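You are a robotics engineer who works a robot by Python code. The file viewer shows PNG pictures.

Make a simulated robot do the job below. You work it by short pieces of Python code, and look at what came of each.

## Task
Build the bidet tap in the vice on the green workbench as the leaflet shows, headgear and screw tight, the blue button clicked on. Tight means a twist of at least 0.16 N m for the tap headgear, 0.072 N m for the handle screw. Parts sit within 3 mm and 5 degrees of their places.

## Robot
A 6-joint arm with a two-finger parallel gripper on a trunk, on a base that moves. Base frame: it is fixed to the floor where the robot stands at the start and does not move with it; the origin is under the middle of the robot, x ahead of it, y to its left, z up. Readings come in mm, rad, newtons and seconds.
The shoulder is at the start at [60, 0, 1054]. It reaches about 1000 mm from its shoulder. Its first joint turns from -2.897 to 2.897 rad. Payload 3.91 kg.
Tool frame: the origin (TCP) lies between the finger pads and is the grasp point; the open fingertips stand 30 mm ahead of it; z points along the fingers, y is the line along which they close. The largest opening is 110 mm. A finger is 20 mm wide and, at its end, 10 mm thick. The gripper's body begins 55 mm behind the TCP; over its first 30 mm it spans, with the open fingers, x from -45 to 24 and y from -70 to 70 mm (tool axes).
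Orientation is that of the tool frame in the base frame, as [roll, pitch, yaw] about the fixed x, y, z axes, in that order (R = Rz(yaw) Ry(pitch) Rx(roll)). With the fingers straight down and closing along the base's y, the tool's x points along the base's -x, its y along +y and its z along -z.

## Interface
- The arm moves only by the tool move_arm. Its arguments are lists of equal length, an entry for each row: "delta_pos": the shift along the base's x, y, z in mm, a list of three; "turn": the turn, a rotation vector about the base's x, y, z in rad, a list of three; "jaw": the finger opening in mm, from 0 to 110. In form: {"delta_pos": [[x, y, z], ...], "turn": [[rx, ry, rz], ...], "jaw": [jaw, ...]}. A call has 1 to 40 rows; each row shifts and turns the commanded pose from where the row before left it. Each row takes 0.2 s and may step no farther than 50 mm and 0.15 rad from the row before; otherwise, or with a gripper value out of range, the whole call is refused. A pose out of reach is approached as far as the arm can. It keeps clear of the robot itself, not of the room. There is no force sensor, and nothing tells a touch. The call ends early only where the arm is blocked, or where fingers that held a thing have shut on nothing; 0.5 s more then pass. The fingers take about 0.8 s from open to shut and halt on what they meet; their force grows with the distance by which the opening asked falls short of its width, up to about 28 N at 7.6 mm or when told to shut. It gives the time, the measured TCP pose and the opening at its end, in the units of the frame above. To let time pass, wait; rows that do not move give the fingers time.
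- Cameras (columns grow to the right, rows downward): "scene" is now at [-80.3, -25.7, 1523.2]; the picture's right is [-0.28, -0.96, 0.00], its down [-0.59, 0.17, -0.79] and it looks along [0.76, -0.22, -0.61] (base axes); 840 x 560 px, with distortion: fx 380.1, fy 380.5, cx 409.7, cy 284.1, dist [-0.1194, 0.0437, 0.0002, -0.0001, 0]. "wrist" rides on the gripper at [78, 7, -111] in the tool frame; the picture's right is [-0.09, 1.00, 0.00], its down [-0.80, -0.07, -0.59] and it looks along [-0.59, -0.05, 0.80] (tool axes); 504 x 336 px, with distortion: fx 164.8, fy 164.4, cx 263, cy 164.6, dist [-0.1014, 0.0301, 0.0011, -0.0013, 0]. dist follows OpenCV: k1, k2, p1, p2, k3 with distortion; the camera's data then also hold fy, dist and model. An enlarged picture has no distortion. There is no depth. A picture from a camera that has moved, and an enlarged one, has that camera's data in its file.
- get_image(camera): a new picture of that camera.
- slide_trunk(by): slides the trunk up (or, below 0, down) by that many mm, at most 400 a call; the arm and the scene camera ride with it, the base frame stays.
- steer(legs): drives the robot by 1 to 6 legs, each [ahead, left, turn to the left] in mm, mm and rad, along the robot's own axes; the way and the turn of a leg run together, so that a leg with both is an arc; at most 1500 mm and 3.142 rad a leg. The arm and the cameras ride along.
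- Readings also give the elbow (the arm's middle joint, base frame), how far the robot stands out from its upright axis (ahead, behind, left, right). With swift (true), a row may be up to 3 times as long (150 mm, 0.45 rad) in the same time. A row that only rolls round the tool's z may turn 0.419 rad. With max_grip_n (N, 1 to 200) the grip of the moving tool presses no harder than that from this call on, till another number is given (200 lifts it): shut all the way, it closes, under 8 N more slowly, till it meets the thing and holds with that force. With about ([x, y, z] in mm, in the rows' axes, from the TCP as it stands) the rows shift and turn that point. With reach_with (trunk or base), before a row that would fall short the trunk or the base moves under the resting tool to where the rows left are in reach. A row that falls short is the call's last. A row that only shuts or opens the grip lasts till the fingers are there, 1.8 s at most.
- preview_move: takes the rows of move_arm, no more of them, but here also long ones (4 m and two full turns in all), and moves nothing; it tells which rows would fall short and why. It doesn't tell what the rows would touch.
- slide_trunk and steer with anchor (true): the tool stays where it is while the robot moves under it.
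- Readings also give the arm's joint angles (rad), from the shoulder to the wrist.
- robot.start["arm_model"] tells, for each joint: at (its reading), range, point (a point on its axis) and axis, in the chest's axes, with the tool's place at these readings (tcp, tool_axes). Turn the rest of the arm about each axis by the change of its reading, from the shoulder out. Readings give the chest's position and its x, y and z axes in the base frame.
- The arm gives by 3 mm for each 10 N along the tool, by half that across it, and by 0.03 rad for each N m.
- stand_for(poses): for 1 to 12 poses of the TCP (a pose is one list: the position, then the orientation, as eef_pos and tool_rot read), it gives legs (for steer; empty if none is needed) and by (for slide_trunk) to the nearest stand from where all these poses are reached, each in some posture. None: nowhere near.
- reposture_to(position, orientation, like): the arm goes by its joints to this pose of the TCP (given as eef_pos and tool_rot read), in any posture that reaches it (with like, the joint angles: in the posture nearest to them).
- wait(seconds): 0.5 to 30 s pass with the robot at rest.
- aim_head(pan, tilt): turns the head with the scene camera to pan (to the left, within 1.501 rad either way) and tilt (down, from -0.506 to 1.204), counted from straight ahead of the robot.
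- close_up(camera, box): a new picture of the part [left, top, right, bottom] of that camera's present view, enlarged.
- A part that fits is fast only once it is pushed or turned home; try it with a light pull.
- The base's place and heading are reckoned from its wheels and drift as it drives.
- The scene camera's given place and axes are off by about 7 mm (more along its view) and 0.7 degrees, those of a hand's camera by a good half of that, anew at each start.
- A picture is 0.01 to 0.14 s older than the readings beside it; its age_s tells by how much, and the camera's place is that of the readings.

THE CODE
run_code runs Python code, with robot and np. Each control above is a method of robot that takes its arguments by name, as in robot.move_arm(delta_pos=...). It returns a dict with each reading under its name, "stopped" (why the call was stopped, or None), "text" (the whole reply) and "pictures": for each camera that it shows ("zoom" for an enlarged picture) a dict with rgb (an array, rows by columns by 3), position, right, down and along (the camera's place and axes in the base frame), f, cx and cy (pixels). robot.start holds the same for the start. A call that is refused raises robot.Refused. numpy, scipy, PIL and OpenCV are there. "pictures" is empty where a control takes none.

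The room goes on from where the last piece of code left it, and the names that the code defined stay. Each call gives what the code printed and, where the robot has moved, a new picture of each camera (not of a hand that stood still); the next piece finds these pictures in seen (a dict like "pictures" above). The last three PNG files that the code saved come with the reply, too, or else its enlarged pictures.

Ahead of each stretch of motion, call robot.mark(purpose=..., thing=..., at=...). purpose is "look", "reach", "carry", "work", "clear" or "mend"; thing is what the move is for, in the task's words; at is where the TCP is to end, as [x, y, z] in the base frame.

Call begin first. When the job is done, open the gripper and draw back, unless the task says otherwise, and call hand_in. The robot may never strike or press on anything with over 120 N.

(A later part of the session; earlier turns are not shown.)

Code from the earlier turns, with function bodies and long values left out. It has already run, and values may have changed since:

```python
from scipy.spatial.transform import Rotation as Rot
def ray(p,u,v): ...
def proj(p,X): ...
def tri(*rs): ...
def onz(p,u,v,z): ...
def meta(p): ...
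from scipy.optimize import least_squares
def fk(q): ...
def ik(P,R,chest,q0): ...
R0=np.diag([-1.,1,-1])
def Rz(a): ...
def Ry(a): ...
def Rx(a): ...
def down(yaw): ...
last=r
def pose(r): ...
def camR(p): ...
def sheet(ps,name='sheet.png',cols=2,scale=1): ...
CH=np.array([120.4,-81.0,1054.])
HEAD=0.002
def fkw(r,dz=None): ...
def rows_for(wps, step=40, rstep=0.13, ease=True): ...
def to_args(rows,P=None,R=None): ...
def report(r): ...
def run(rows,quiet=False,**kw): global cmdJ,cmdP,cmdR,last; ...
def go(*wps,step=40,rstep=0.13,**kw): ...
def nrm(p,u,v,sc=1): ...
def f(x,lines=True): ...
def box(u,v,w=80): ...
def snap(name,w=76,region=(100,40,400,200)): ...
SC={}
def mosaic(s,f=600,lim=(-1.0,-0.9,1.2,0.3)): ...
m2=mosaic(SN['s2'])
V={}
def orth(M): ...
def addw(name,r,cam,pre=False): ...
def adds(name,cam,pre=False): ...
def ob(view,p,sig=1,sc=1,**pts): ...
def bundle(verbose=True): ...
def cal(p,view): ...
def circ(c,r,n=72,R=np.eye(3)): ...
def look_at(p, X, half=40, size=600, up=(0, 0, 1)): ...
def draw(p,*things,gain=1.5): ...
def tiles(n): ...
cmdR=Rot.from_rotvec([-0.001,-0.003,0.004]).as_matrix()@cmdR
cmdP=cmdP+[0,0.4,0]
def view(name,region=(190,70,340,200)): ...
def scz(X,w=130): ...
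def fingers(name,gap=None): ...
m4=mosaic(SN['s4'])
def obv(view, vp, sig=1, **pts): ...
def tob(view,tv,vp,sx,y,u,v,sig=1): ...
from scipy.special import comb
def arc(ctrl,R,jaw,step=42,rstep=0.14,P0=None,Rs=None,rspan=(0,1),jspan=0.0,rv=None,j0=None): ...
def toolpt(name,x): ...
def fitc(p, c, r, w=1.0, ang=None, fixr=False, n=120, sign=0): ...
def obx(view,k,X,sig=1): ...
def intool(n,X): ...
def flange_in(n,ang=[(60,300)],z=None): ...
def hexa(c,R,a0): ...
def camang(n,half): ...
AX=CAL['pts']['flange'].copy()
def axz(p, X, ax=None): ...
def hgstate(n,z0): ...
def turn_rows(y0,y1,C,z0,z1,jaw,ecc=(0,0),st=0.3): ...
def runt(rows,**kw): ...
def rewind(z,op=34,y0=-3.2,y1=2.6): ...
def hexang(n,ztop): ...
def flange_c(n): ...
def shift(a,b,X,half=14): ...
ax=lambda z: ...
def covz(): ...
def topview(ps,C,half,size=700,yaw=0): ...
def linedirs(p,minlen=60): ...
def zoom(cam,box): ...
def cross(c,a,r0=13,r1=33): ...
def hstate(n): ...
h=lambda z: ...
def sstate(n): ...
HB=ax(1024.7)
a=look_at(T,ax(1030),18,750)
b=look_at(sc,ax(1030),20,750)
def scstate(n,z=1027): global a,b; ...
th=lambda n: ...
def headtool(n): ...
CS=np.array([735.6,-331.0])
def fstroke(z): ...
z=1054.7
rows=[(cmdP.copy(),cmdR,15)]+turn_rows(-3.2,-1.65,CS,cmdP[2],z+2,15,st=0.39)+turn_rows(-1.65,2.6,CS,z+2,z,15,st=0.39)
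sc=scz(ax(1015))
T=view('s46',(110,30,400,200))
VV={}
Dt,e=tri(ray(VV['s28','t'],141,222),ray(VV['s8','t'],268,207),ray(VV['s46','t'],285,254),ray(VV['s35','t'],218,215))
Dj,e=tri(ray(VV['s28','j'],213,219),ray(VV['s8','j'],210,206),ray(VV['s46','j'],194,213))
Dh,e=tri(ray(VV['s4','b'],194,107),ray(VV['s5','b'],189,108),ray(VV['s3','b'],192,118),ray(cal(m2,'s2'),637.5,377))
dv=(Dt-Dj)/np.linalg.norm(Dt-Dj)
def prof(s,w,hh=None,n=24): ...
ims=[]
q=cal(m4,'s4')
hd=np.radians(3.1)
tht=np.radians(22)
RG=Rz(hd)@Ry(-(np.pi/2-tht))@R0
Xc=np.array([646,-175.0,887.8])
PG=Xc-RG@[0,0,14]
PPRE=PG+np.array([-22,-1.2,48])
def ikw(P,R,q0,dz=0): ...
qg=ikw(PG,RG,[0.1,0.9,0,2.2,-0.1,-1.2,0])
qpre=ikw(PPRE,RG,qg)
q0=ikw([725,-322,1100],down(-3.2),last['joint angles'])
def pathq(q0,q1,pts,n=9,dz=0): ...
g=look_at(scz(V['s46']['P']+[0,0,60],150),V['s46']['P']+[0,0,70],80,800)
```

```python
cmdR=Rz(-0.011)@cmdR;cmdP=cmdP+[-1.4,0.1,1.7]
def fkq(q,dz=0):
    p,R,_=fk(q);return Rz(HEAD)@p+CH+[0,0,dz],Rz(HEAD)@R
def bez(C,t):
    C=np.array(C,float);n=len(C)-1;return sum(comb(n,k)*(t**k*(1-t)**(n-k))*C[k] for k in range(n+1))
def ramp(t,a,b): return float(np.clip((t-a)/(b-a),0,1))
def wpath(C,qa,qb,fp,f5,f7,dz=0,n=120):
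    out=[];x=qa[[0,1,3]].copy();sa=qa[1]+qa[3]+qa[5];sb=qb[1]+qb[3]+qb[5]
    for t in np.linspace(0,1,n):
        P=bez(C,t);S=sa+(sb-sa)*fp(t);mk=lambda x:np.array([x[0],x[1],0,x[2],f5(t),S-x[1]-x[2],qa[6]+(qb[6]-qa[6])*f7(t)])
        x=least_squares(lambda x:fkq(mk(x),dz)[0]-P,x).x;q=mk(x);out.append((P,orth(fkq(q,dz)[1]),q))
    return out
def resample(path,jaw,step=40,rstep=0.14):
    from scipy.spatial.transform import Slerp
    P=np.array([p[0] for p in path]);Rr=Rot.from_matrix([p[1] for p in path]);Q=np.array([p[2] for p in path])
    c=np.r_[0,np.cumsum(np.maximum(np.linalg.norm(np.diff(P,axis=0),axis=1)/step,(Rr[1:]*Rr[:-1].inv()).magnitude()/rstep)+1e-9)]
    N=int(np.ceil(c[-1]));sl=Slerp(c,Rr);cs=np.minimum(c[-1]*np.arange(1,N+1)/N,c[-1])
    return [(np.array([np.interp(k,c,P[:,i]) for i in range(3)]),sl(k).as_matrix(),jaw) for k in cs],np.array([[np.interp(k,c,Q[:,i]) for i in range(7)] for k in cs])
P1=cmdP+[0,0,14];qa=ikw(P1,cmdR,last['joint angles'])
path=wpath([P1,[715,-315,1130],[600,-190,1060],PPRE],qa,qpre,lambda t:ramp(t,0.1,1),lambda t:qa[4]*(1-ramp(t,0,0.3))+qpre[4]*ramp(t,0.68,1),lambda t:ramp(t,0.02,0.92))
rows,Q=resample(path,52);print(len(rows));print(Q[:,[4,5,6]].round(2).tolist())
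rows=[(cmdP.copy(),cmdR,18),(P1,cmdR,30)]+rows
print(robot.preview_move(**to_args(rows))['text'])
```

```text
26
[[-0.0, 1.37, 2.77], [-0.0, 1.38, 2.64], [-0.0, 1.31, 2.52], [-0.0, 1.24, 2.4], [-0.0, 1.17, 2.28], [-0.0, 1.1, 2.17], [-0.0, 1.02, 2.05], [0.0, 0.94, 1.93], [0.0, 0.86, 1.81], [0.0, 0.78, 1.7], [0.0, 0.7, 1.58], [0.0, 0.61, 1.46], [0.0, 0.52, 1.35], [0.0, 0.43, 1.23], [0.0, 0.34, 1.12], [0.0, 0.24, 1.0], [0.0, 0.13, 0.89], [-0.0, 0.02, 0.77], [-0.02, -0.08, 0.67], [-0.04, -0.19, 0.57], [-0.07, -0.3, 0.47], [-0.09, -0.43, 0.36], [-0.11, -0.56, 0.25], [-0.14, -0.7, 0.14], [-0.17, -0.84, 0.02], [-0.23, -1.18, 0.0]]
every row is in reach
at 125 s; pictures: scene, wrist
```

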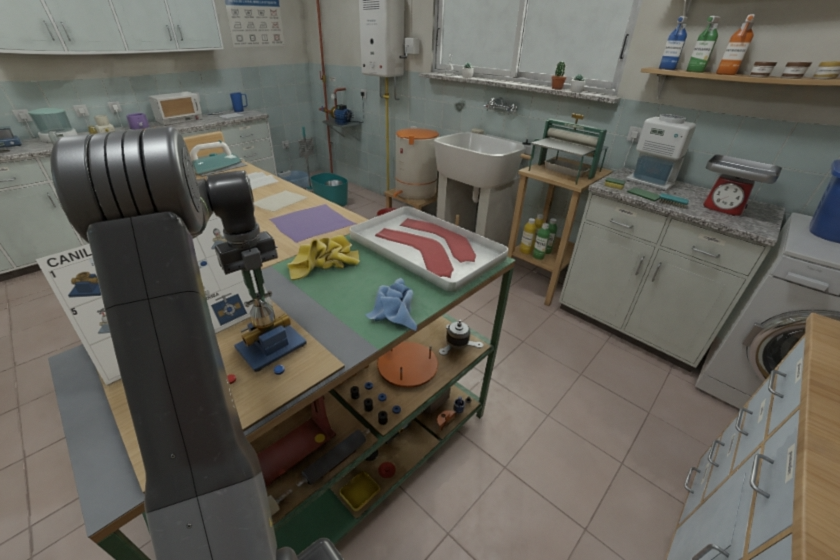

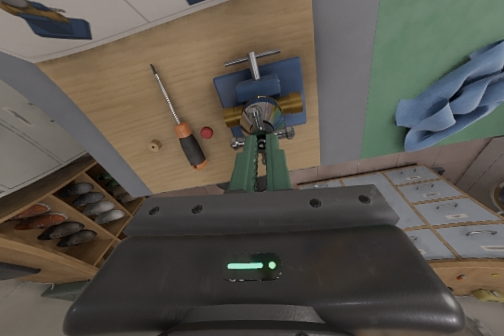

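```python
HP=np.array([[x,y,z] for x,y,z in [(10,37,30),(-10,37,30),(10,-37,30),(-10,-37,30),(24,70,-55),(-24,70,-55),(24,-70,-55),(-24,-70,-55),(-45,17,-60),(-45,-17,-60),(100,0,-105),(0,0,30)]],float)
def clear(rows,extra=None):
    o=[]
    for p,R,_ in rows:
        X=p+(HP if extra is None else np.r_[HP,extra])@R.T
        dt=np.hypot(np.maximum(np.hypot(X[:,0]-AX[0],X[:,1]-AX[1])-35,0),np.maximum(X[:,2]-1029,0)).min()
        dv_=np.hypot(np.maximum(np.hypot(X[:,0]-AX[0],X[:,1]-AX[1])-90,0),np.maximum(X[:,2]-950,0)).min()
        dl=((858+(15-X[:,1])*0.067+np.maximum(X[:,2]-871,0)*0.3)-X[:,0]).min()
        o.append([int(dt),int(dv_),int(dl),int(X[:,2].min()-870)])
    return o
print(clear(rows))
assert min(min(c) for c in clear(rows)[1:])>8
robot.mark(purpose='clear',thing='handle screw',at=[float(x) for x in P1])
r=run(rows[:2],max_grip_n=200)
T=view('s47');sc47=scz(ax(1015))
i0=[draw(topview(T,ax(1027.8),14,600),circ(ax(1027.8),3.7,16),gain=2),draw(look_at(sc47,ax(1025),18,600),circ(ax(1027.8),3.7,16),circ(HB,13,24))]
robot.mark(purpose='reach',thing='screwdriver',at=[float(x) for x in PG])
r=run(rows[2:])
T=view('s48',(130,40,400,220));sc=scz([640,-176,900])
dl=lambda n:(fingers(n),np.array([Dt+(np.array([620,-176.3,886.8])-Dt)*s for s in np.linspace(0,1,21)]))
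sheet(i0+[draw(look_at(T,[680,-173,890],70,600),*dl('s48')),draw(look_at(sc,[640,-176,900],70,600),*dl('s48'))])
```

```text
[[0, 75, 134, 155], [10, 89, 138, 169], [19, 98, 144, 178], [24, 103, 150, 183], [28, 105, 163, 185], [30, 106, 178, 186], [32, 106, 195, 186], [33, 105, 198, 185], [34, 103, 200, 183], [35, 100, 203, 180], [38, 97, 207, 177], [41, 93, 211, 173], [42, 89, 215, 168], [45, 85, 220, 163], [51, 81, 224, 157], [59, 78, 229, 150], [69, 74, 234, 143], [80, 71, 237, 137], [89, 67, 240, 129], [92, 64, 244, 122], [94, 62, 246, 117], [96, 60, 249, 111], [98, 58, 251, 105], [100, 57, 253, 98], [103, 56, 254, 92], [106, 55, 255, 81], [108, 56, 255, 62], [113, 58, 248, 17]]
t 126.4 stop None | cmd [ 734.2 -330.9 1069.6] read-cmd [0.4 0.9 0.8] fk-cmd [-1.2  0.1  1.3] rot fk-cmd [-0.004 -0.006 -0.002] rot read-cmd [-0.002 -0.004 -0.001] gap 29.8 q [0.318, 0.761, 0.0, 1.021, -0.002, 1.353, 2.897] trunk 71.0
s47 pose [ 733.64 -330.74 1070.88] rot-cmd [-0.003 -0.006 -0.001]
t 132.3 stop None | cmd [ 611.  -176.9  941. ] read-cmd [-0.6  0.1  0.8] fk-cmd [-1.  -0.5  2.4] rot fk-cmd [-0.     0.004 -0.004] rot read-cmd [-0.001  0.005 -0.005] gap 52.1 q [0.173, 0.829, 0.0, 2.292, -0.223, -1.162, 0.005] trunk 71.0
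s48 pose [ 610.36 -176.98  943.2 ] rot-cmd [ 0.     0.004 -0.004]
at 132 s; pictures: scene, wrist, sheet.png
```

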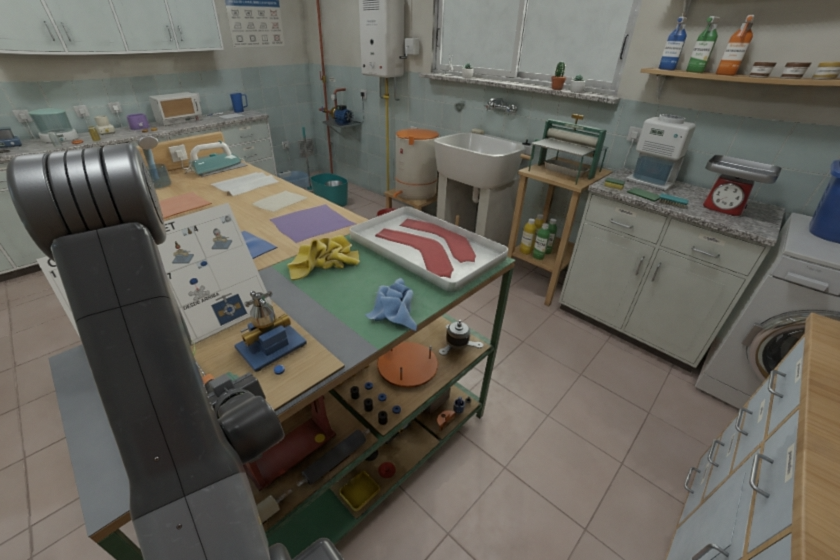

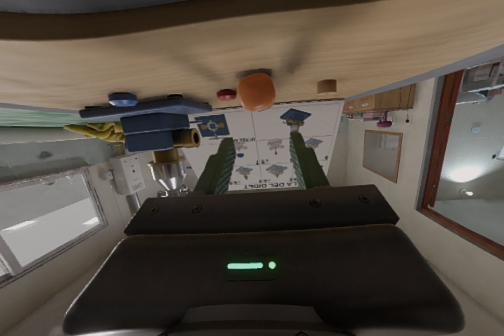

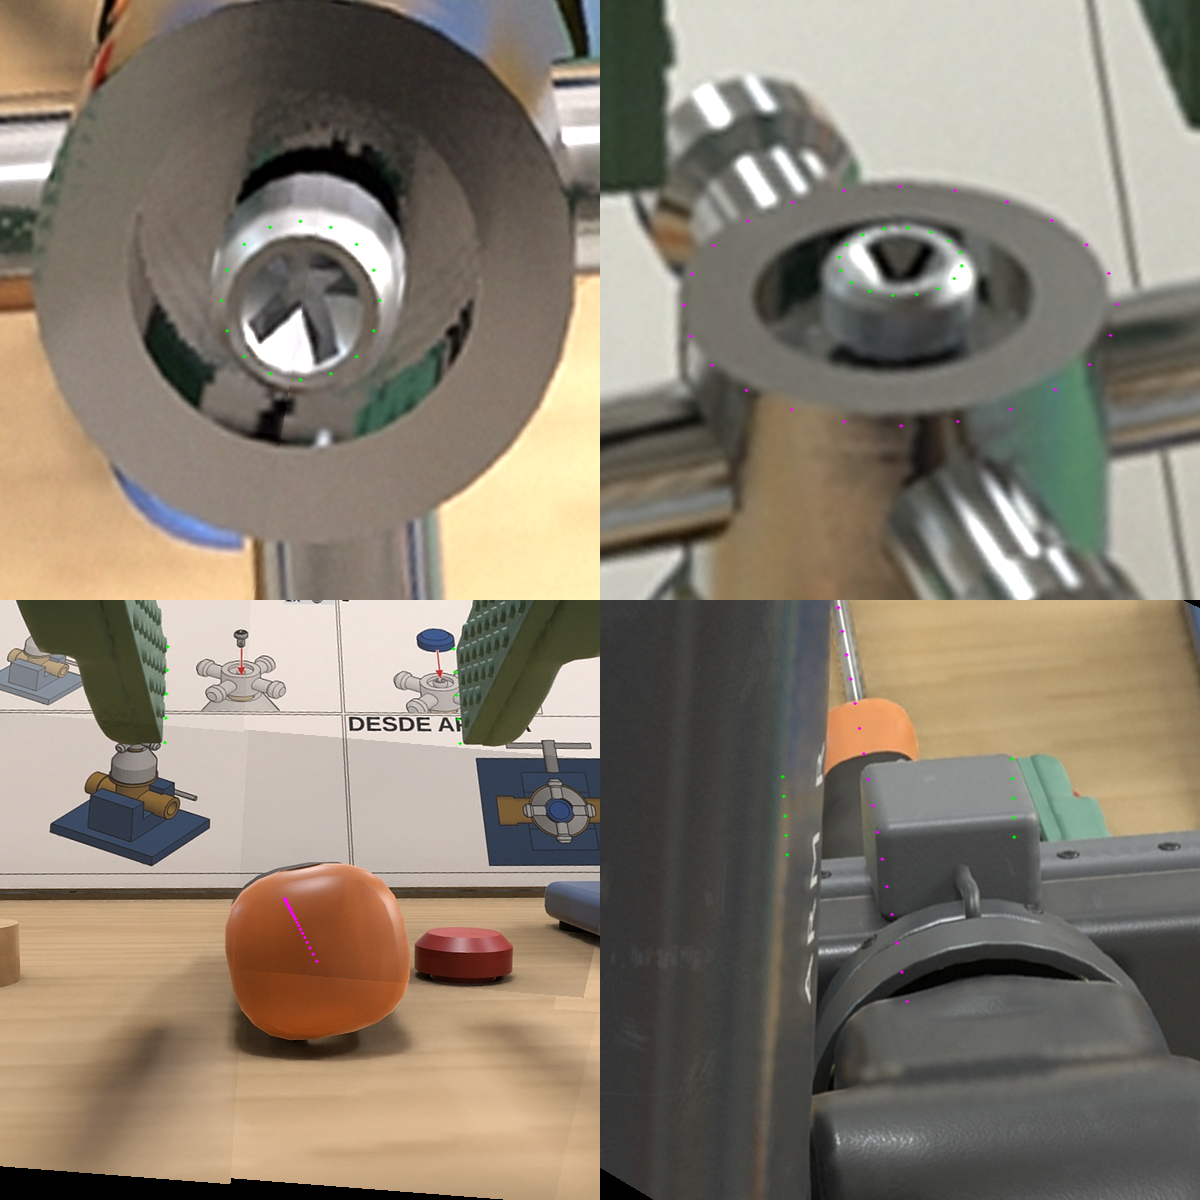

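```python
tht=np.radians(5.5)
RG=Rz(hd+0.004)@Ry(-(np.pi/2-tht)-0.003)@R0
PG=np.array([636.5,-175.4,889.8])
Ract=Rz(hd)@Ry(-(np.pi/2-tht))@R0
print(ikw(PG,RG,last['joint angles']))
rows=arc([[615,-176.6,905],[628,-175.9,896]],RG,50,step=22,rstep=0.075)+[(np.array([633.5,-175.6,892.]),RG,50),(PG,RG,50)]
CAMP=np.array([[87,-14,-101],[87,30,-101],[100,8,-119],[35,0,-108]],float);BODY=np.array([[24,57,-55],[24,-57,-55],[10,30,30]],float)
for p,R,_ in rows:
    X=p+CAMP@R.T;Y=p+BODY@R.T;print('camera gap to edge',(543.8-0.061*(X[:,1]+180)-X[:,0]).round(0),'z',X[:,2].round(0),'body over board',(Y[:,2]+1.3-870).round(1))
print(robot.preview_move(**to_args(rows))['text'])
q=look_at(tiles('s48'),[548,-180,860],30,700)
T2=view('s48',(130,0,400,220))
sheet([draw(look_at(T2,[560,-175,866],60,800),np.array([[543.8-0.061*(y+180),y,862] for y in range(-240,-110,8)]),np.array([[554.4-0.061*(y+180),y,870] for y in range(-240,-110,8)]),np.array([[543.8-0.061*(y+180),y,835] for y in range(-240,-110,8)]),gain=2.5)],cols=1)
```

```text
[ 0.166  1.217  0.     2.163 -0.224 -1.709 -0.053]
camera gap to edge [56. 56. 77. 45.] z [884. 884. 878. 935.] body over board [59.6 59.6 44.9]
camera gap to edge [50. 50. 71. 43.] z [865. 865. 858. 917.] body over board [45.  45.  35.8]
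camera gap to edge [43. 43. 63. 39.] z [847. 847. 838. 899.] body over board [30.5 30.5 26.9]
camera gap to edge [34. 34. 53. 33.] z [830. 830. 820. 882.] body over board [17.1 17.1 19. ]
camera gap to edge [24. 24. 44. 27.] z [819. 819. 807. 871.] body over board [ 8.5  8.5 14.6]
camera gap to edge [19. 19. 38. 21.] z [815. 815. 803. 867.] body over board [ 4.5  4.5 10.6]
camera gap to edge [16. 16. 35. 18.] z [813. 813. 801. 865.] body over board [2.3 2.3 8.4]
every row is in reach
s48 pose [ 610.36 -176.98  943.2 ] rot-cmd [ 0.     0.004 -0.004]
at 132 s; pictures: scene, wrist, sheet.png
```

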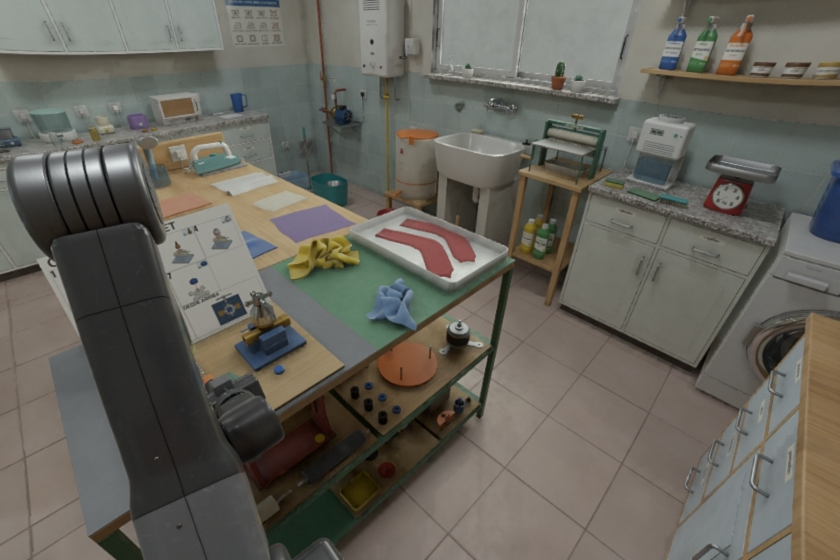

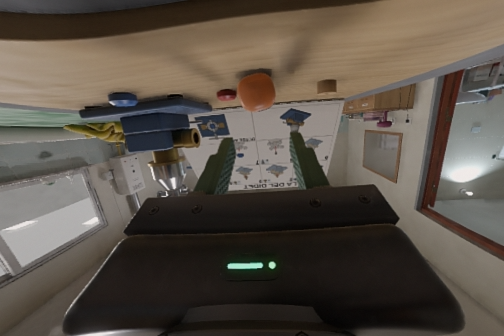

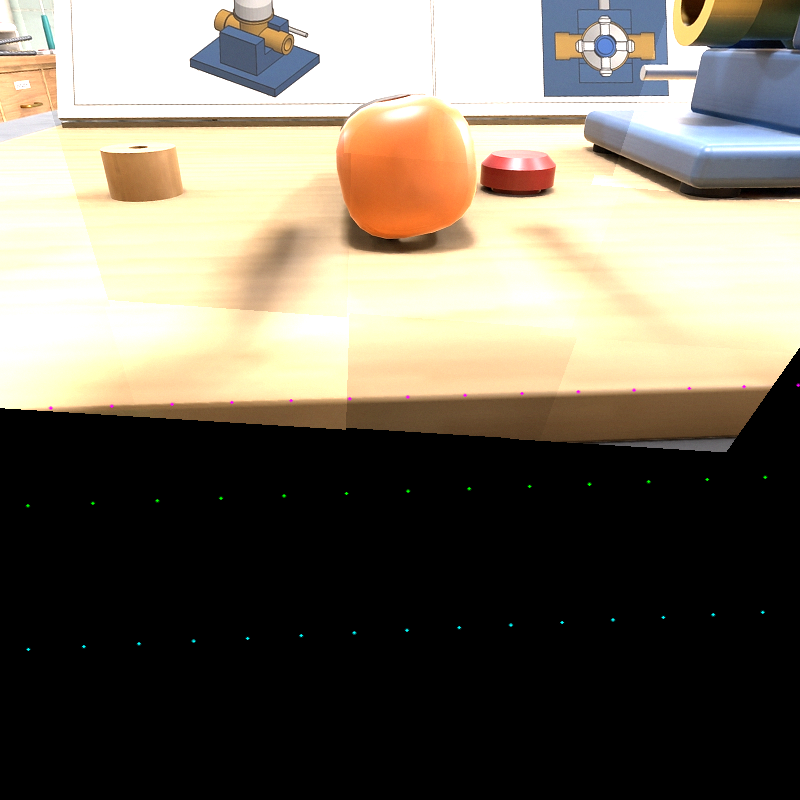

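```python
APP=list(rows);APP0=(cmdP.copy(),cmdR.copy())
robot.mark(purpose='reach',thing='screwdriver',at=[float(x) for x in PG])
r=run(rows)
T=view('s49');sc=scz([640,-176,900])
sheet([draw(look_at(sc,[630,-176,890],80,800),*dl('s49'))],cols=1)
```

```text
t 134.2 stop None | cmd [ 636.5 -175.4  889.8] read-cmd [0.  1.1 0.4] fk-cmd [-0.6  0.2  2.1] rot fk-cmd [ 0.003  0.004 -0.   ] rot read-cmd [ 0.003  0.004 -0.   ] gap 52.1 q [0.166, 1.208, 0.0, 2.168, -0.223, -1.702, -0.049] trunk 71.0
s49 pose [ 636.28 -175.12  891.08] rot-cmd [ 0.003  0.004 -0.   ]
at 134 s; pictures: scene, wrist, sheet.png
```

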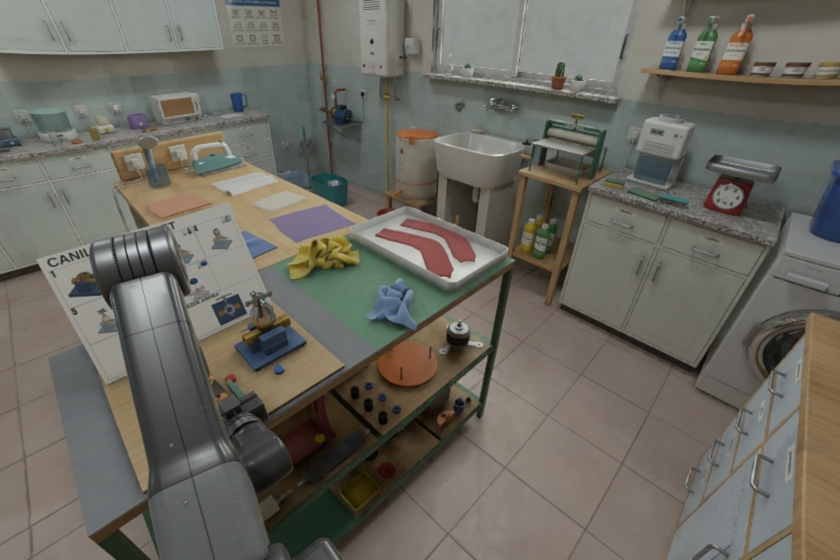

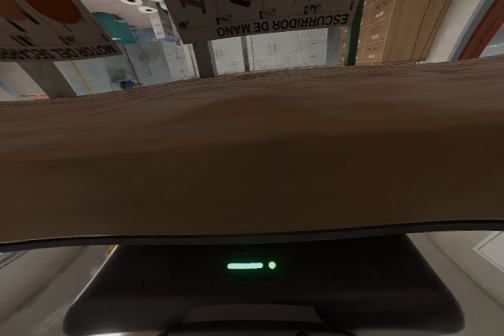

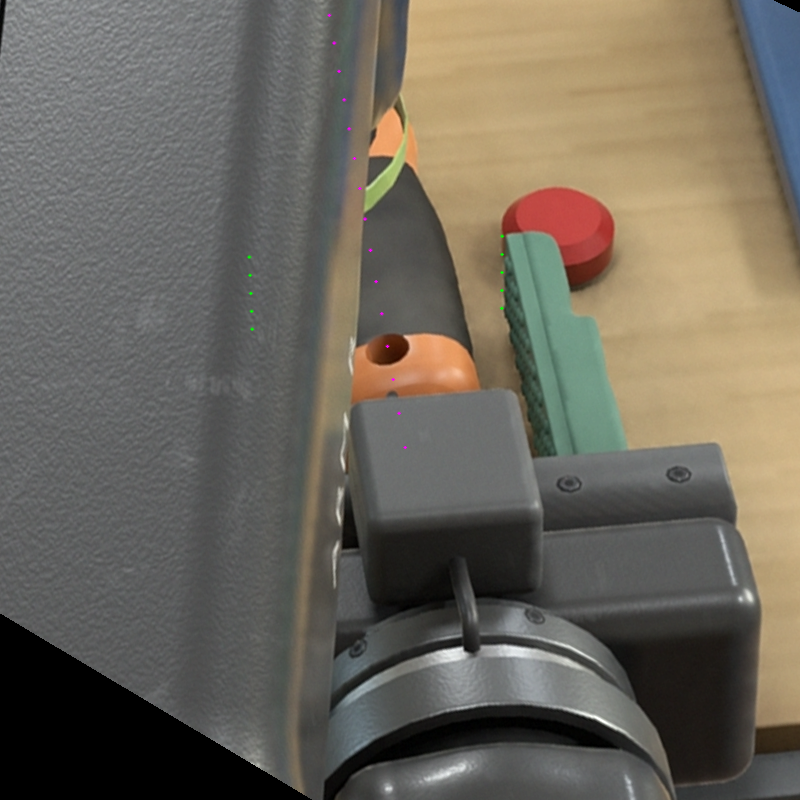

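```python
r=go((PG,RG,0))
robot.mark(purpose='carry',thing='screwdriver',at=[734,-331,1220])
PL=PG+[-8,0,100]
r=go((PG+[-1,0,10],RG,0),(PL,RG,0,30))
T=view('s50',(170,20,360,220));sc=scz(PL+[100,0,0],170)
DT=intool('s49',Dt);DB=intool('s49',[620,-176.3,886.8]);print(DT,DB)
dl=lambda n:(fingers(n),toolpt(n,[DT+(DB-DT)*s for s in np.linspace(0,1,21)]))
sheet([draw(look_at(T,toolpt('s50',[0,0,70]),70,800),*dl('s50')),draw(look_at(sc,toolpt('s50',[0,0,90]),110,800),*dl('s50'))])
```

```text
t 135.2 stop None | cmd [ 636.5 -175.4  889.8] read-cmd [-0.1  1.6  0.3] fk-cmd [-0.4  0.5  2. ] rot fk-cmd [-0.001 -0.003  0.002] rot read-cmd [-0.002  0.001  0.003] gap 32.6 q [0.166, 1.213, 0.0, 2.166, -0.225, -1.712, -0.054] trunk 71.0
t 136.7 stop None | cmd [ 628.5 -175.4  989.8] read-cmd [-1.7 -0.2  1.5] fk-cmd [-1.3 -0.9  2.5] rot fk-cmd [-0.002  0.007 -0.001] rot read-cmd [-0.002  0.008 -0.003] gap 32.6 q [0.175, 0.86, 0.0, 2.281, -0.23, -1.47, -0.002] trunk 71.0
s50 pose [ 627.34 -176.2   991.88] rot-cmd [-0.002  0.007 -0.001]
[ -1.497  -1.052 188.421] [  5.837  -0.248 -15.835]
at 137 s; pictures: scene, wrist, sheet.png
```

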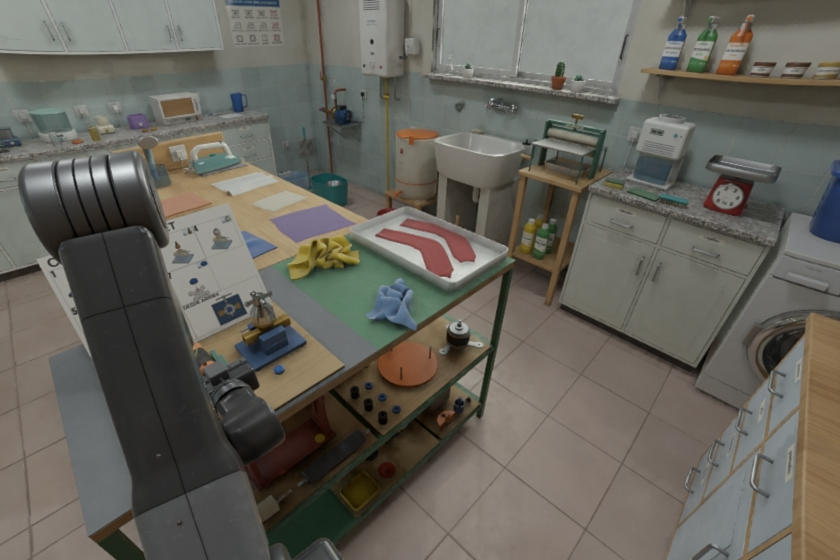

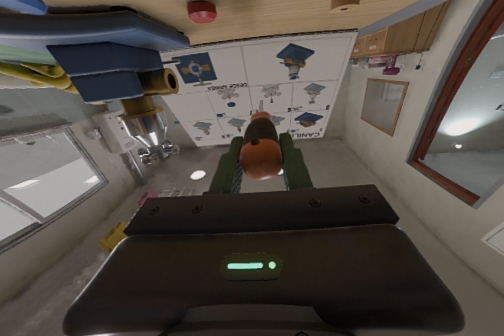

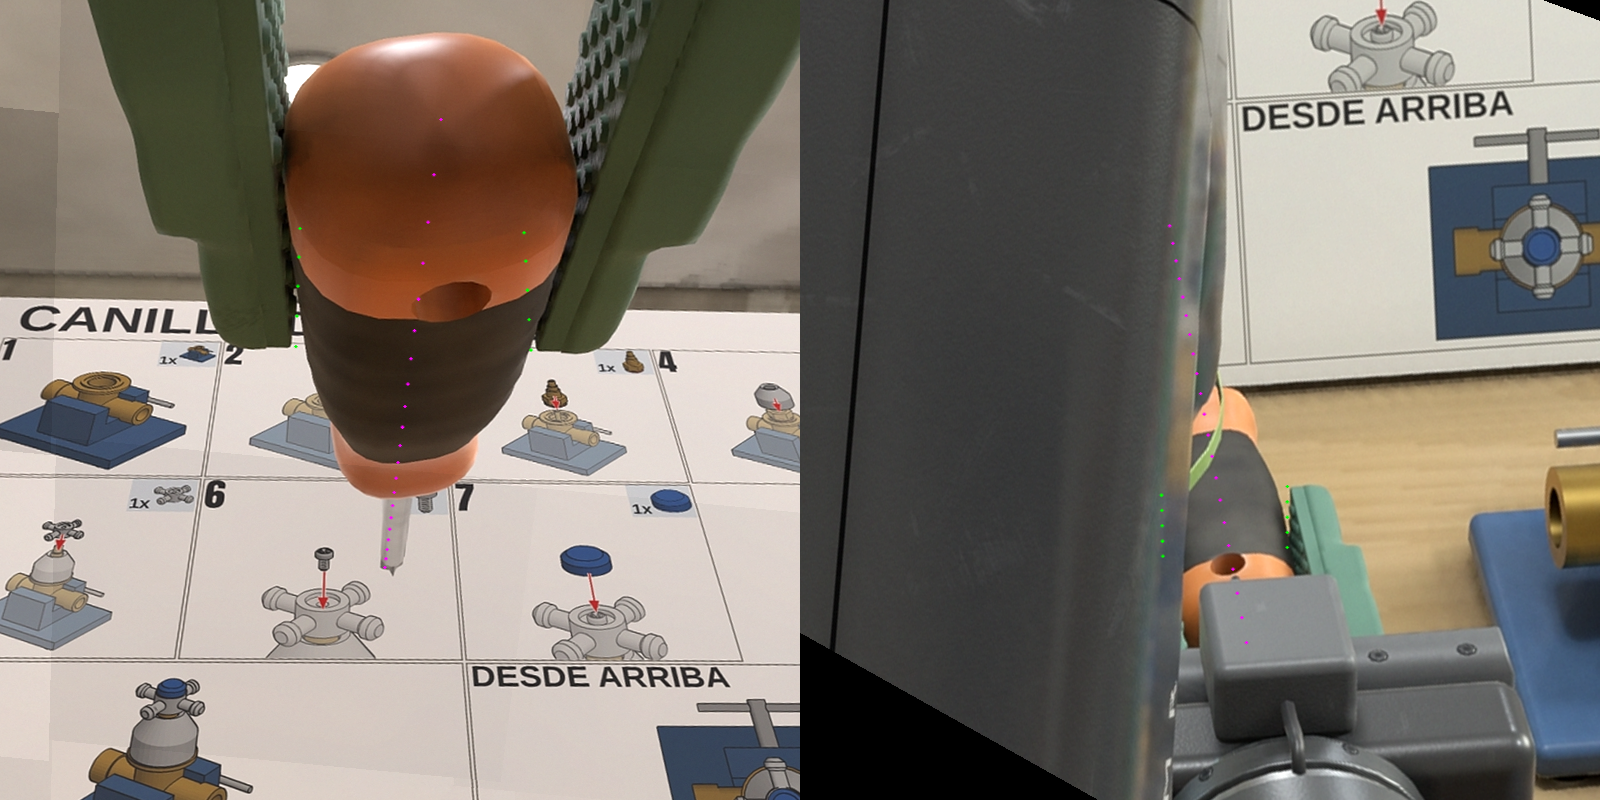

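```python
DT=np.array([-1.3,0.2,188.4]);y0=np.radians(109.3)
PH=np.array([734.3,-330.7,1038])-down(y0)@DT
qa=ikw(cmdP,cmdR,last['joint angles']);qb=ikw(PH,down(y0),[0.3,0.7,0,0.66,0,1.77,-2.2]);print(qa,qb)
CB=[cmdP.copy(),[625,-180,1130],[680,-270,1275],PH]
path=wpath(CB,qa,qb,lambda t:ramp(t,0.0,0.88),lambda t:qa[4]*(1-ramp(t,0,0.3)),lambda t:ramp(t,0.1,0.95))
rows,Q=resample(path,0);print(len(rows));print(Q[:,[4,5,6]].round(2).tolist())
rows[-1]=(PH,down(y0),0)
cl=clear(rows,np.array([DT,[2,0,130]]));print(cl)
assert min(min(c) for c in cl)>7
pv=robot.preview_move(**to_args(rows))['text'];print(pv)
assert 'every row' in pv
r=run(rows)
def dstate(n,z=1032,half=20):
    global a,b
    T=view(n,(220,75,300,190));sc=scz(ax(1040))
    a=look_at(T,ax(z),half,700);b=look_at(sc,ax(z),half,700)
    t=(toolpt(n,[DT+(DB-DT)*s for s in np.linspace(0,0.15,4)]),circ(ax(1027.8),3.7,12))
    return [draw(a,*t,gain=1.8),draw(b,*t,gain=1.8)]
sheet(dstate('s51'))
```

```text
[ 0.172  0.874  0.     2.277 -0.228 -1.487 -0.002] [ 0.319  0.711  0.     0.671 -0.     1.76  -2.225]
19
[[-0.17, -1.14, -0.0], [-0.13, -0.86, -0.08], [-0.09, -0.63, -0.2], [-0.06, -0.38, -0.33], [-0.01, -0.14, -0.48], [0.0, 0.07, -0.61], [0.0, 0.25, -0.73], [0.0, 0.42, -0.85], [0.0, 0.58, -0.98], [0.0, 0.74, -1.1], [0.0, 0.88, -1.23], [0.0, 1.03, -1.35], [0.0, 1.17, -1.48], [0.0, 1.3, -1.61], [0.0, 1.43, -1.73], [0.0, 1.56, -1.86], [0.0, 1.68, -1.98], [0.0, 1.75, -2.13], [-0.0, 1.76, -2.23]]
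[[102, 74, 90, 76], [100, 78, 96, 112], [98, 77, 102, 122], [96, 72, 108, 128], [86, 69, 116, 134], [79, 69, 123, 140], [74, 69, 131, 145], [69, 71, 138, 150], [59, 75, 147, 155], [48, 79, 155, 159], [38, 84, 164, 164], [29, 87, 172, 167], [22, 91, 181, 171], [18, 93, 190, 173], [17, 96, 198, 176], [18, 97, 206, 177], [18, 97, 214, 177], [17, 96, 211, 176], [9, 88, 195, 168]]
every row is in reach
t 140.9 stop None | cmd [ 734.9 -331.9 1226.4] read-cmd [-0.6 -0.1  1.3] fk-cmd [-2.4  0.6  1.9] rot fk-cmd [-0.005 -0.001 -0.001] rot read-cmd [-0.006 -0.001 -0.   ] gap 32.6 q [0.318, 0.702, 0.0, 0.681, -0.005, 1.756, -2.224] trunk 71.0
s51 pose [ 733.4  -331.45 1228.1 ] rot-cmd [-0.005 -0.001 -0.001]
at 141 s; pictures: scene, wrist, sheet.png
```

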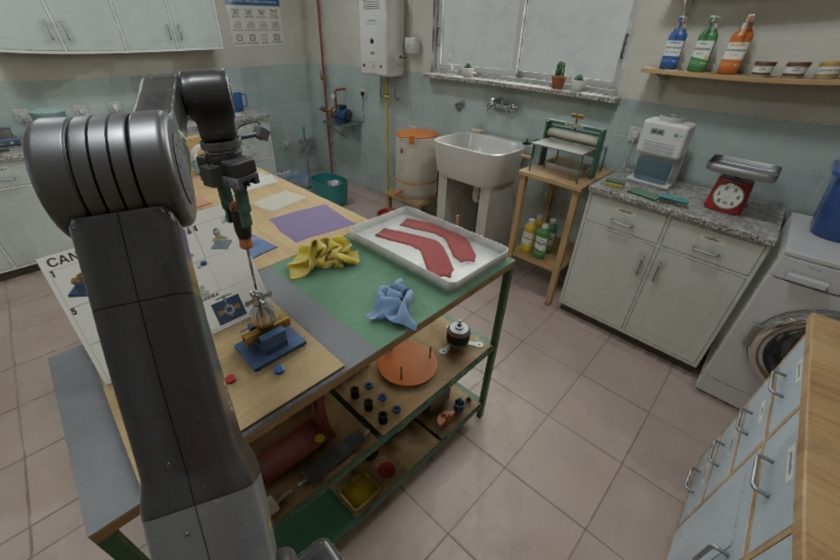

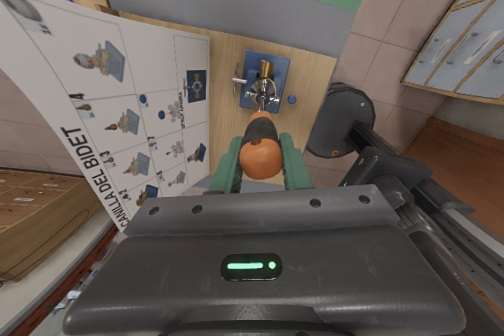

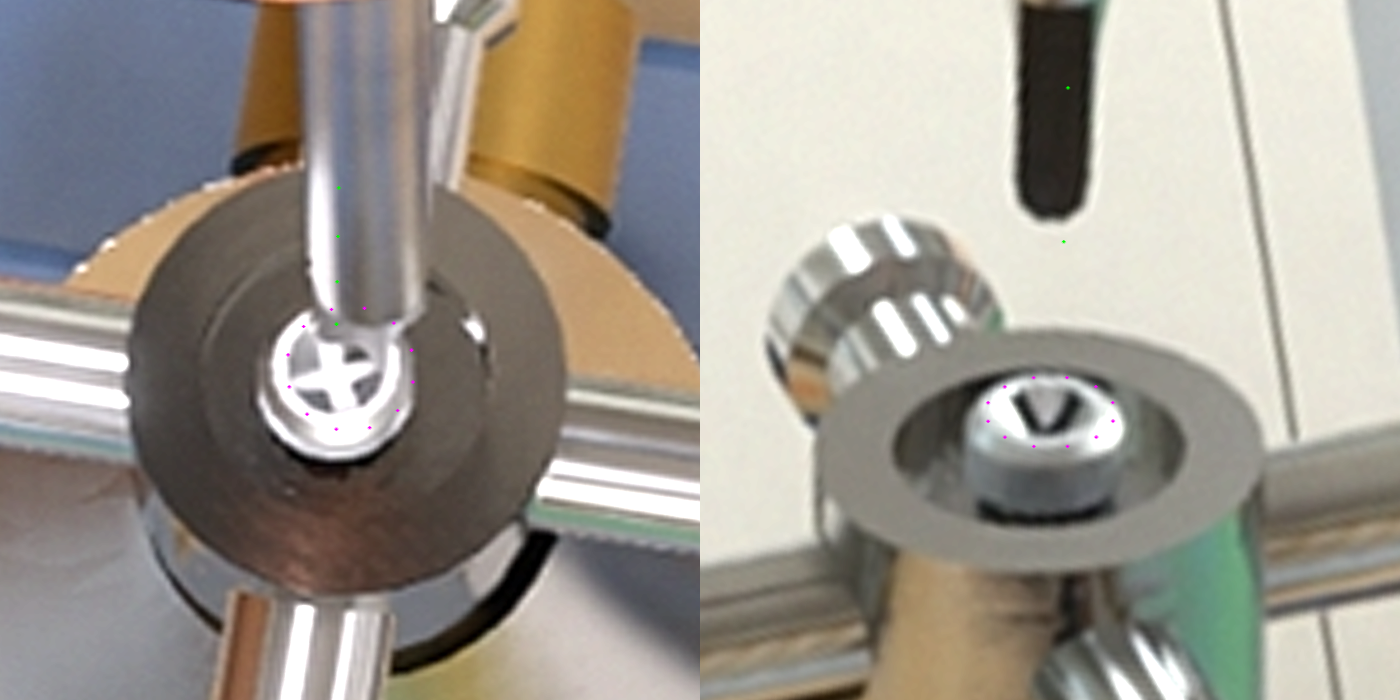

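```python
tip,e1=tri(ray(a,365,298),ray(b,352,215));head,e2=tri(ray(a,333,366),ray(b,347,408));print(tip,e1,head,e2,'tip-head',tip-head,'in tool',intool('s51',tip))
def lat(a,b,ua,ub,va,vb):
    # horizontal offset from the sideways pixel offsets of both views
    A=np.array([a['right'][:2],b['right'][:2]]);s=[np.linalg.norm(a['position']-ax(1030))/a['f'],np.linalg.norm(b['position']-ax(1030))/b['f']]
    return np.linalg.solve(A,[(ua-va)*s[0],(ub-vb)*s[1]])
d=lat(a,b,365,352,333,347);print(d)
o,dr=ray(a,365,298);X=intool('s51',[o,o+dr]);print('tip in tool from wrist ray',X[0]+(X[1]-X[0])*(187.5-X[0,2])/(X[1,2]-X[0,2]))
d=(d+(tip-head)[:2])/2
r=go((cmdP+[-d[0],-d[1],-10.5],cmdR,0,4))
sheet(dstate('s52',1029,14))
```

```text
[ 734.128 -330.358 1041.09 ] [0.55, 0.55] [ 732.844 -330.607 1028.466] [0.34, 0.34] tip-head [ 1.284  0.249 12.623] in tool [ -1.777  -1.163 187.004]
[ 2.079 -0.861]
tip in tool from wrist ray [ -2.338  -1.545 187.5  ]
t 141.7 stop None | cmd [ 733.2 -331.6 1215.9] read-cmd [ 1.5 -0.3  1. ] fk-cmd [-1.1  0.4  2.8] rot fk-cmd [-0.006 -0.004 -0.002] rot read-cmd [-0.006 -0.001 -0.002] gap 32.6 q [0.318, 0.698, 0.0, 0.714, -0.005, 1.724, -2.222] trunk 71.0
s52 pose [ 733.29 -331.6  1218.37] rot-cmd [-0.006 -0.003 -0.002]
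at 142 s; pictures: scene, wrist, sheet.png
```

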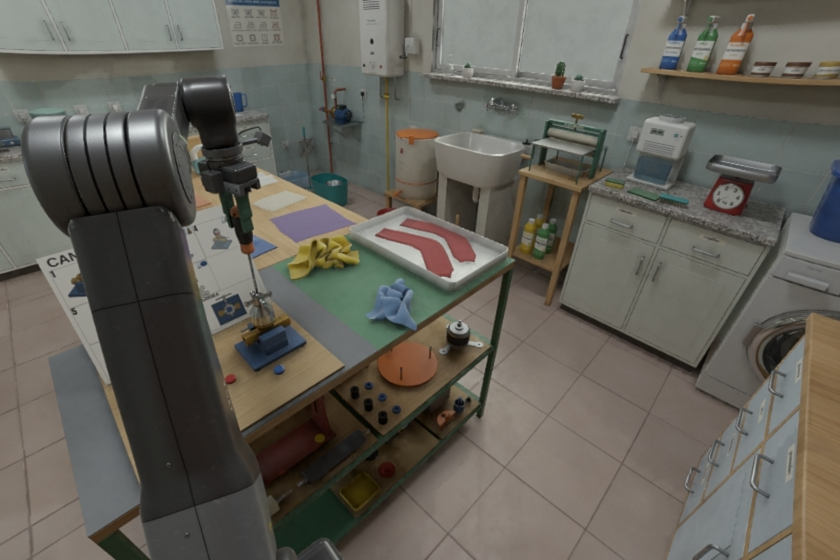

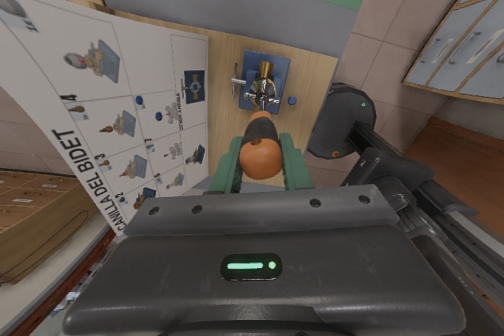

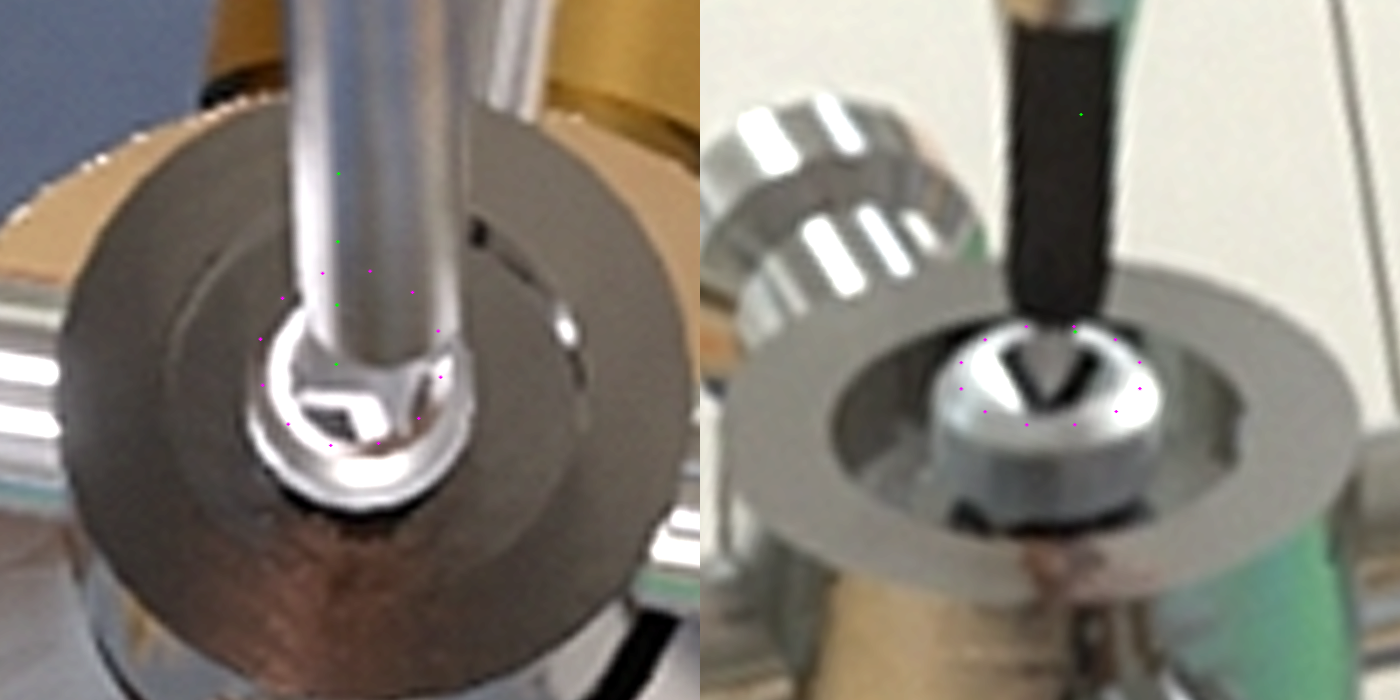

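```python
DT=np.array([-2.0,-1.5,187.2])
robot.mark(purpose='work',thing='handle screw',at=[734,-331,1211])
r=go((cmdP+[-0.8,0.4,-2],cmdR,0),(cmdP+[-0.8,0.4,-8.2],cmdR,0,2.1))
sheet(dstate('s53',1029,14));print('tip',toolpt('s53',DT),'cmd tip',cmdP+cmdR@DT)
```

```text
t 142.6 stop None | cmd [ 732.4 -331.2 1207.7] read-cmd [-0.2  0.2  4.2] fk-cmd [-1.3  0.4  5.3] rot fk-cmd [-0.006 -0.002 -0.002] rot read-cmd [-0.005 -0.006 -0.001] gap 32.6 q [0.318, 0.696, 0.0, 0.733, -0.005, 1.709, -2.222] trunk 71.0
s53 pose [ 731.93 -330.71 1212.83] rot-cmd [-0.005 -0.003 -0.002]
tip [ 733.214 -329.367 1025.619] cmd tip [ 733.191 -328.772 1020.5  ]
at 143 s; pictures: scene, wrist, sheet.png
```

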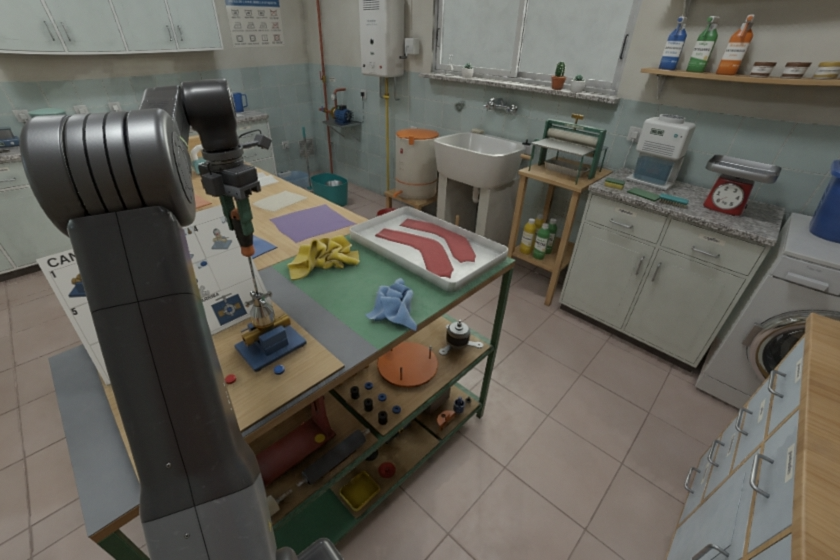

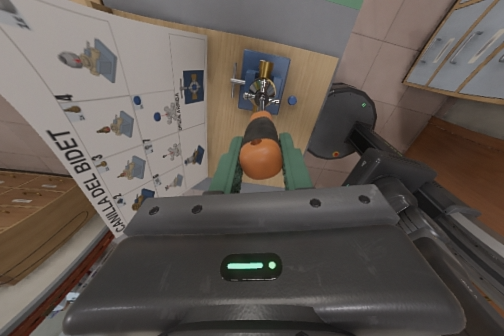

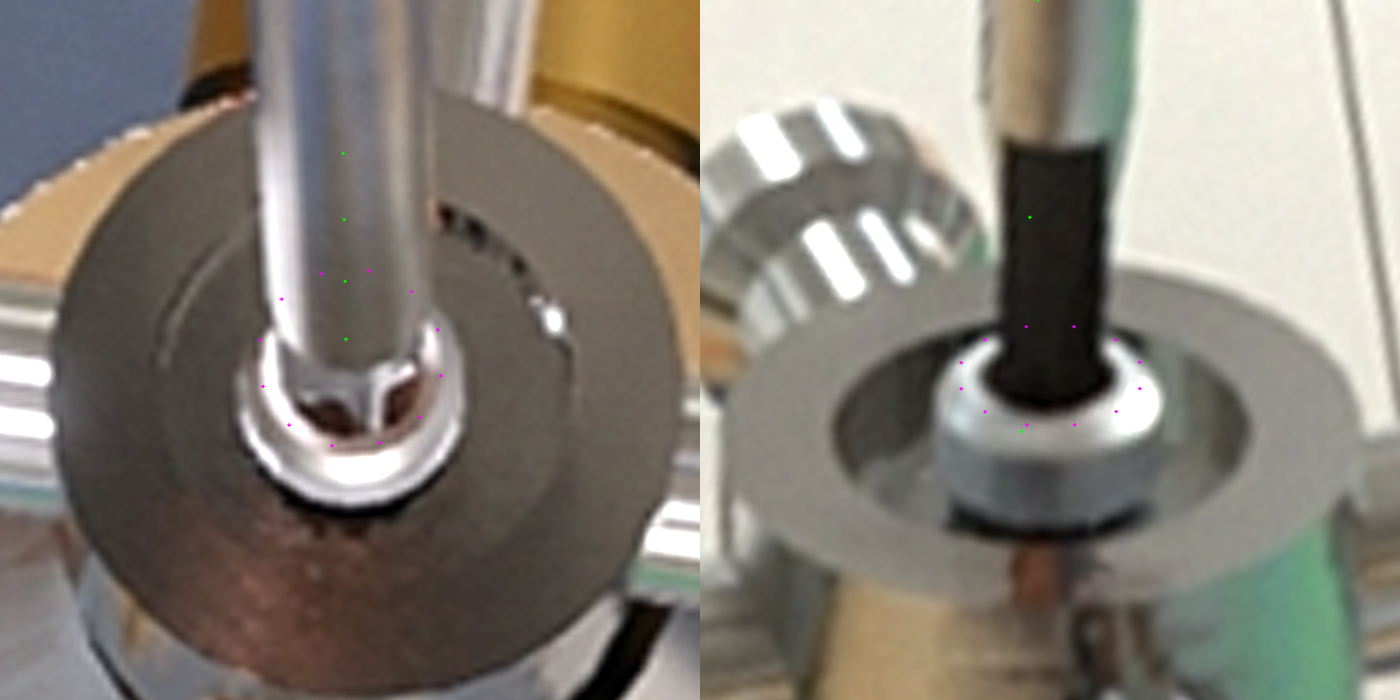

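```python
DT=np.array([-1.3,-1.4,187.2]);EC=(-0.2,-1.4)
CD=(cmdP+cmdR@[*EC,0])[:2];print(CD)
r=run(turn_rows(y0,-0.6,CD,1207.7,1207.3,0,EC,st=0.3));ims=dstate('s54',1029,14)
r=run(turn_rows(-0.6,-3.2,CD,1207.3,1207.0,0,EC,st=0.3));ims+=dstate('s55',1029,14)
sheet(ims)
```

```text
[ 733.692 -330.504]
t 145.0 stop None | cmd [ 734.3 -329.2 1207.3] read-cmd [ 1.1 -0.7  5.6] fk-cmd [-0.8 -0.5  6.3] rot fk-cmd [-0.002 -0.001 -0.002] rot read-cmd [-0.     0.    -0.001] gap 32.6 q [0.316, 0.702, 0.0, 0.721, -0.002, 1.717, 0.288] trunk 71.0
s54 pose [ 734.23 -329.85 1213.33] rot-cmd [-0.002 -0.001 -0.002]
t 147.1 stop None | cmd [ 733.8 -331.9 1207. ] read-cmd [0.8 0.1 5. ] fk-cmd [-0.7  0.4  5.5] rot fk-cmd [-0.003 -0.003  0.007] rot read-cmd [-0.004 -0.003  0.005] gap 32.6 q [0.319, 0.702, 0.0, 0.724, -0.002, 1.712, 2.876] trunk 71.0
s55 pose [ 733.69 -331.47 1212.61] rot-cmd [-0.003 -0.003  0.006]
at 147 s; pictures: scene, wrist, sheet.png
```

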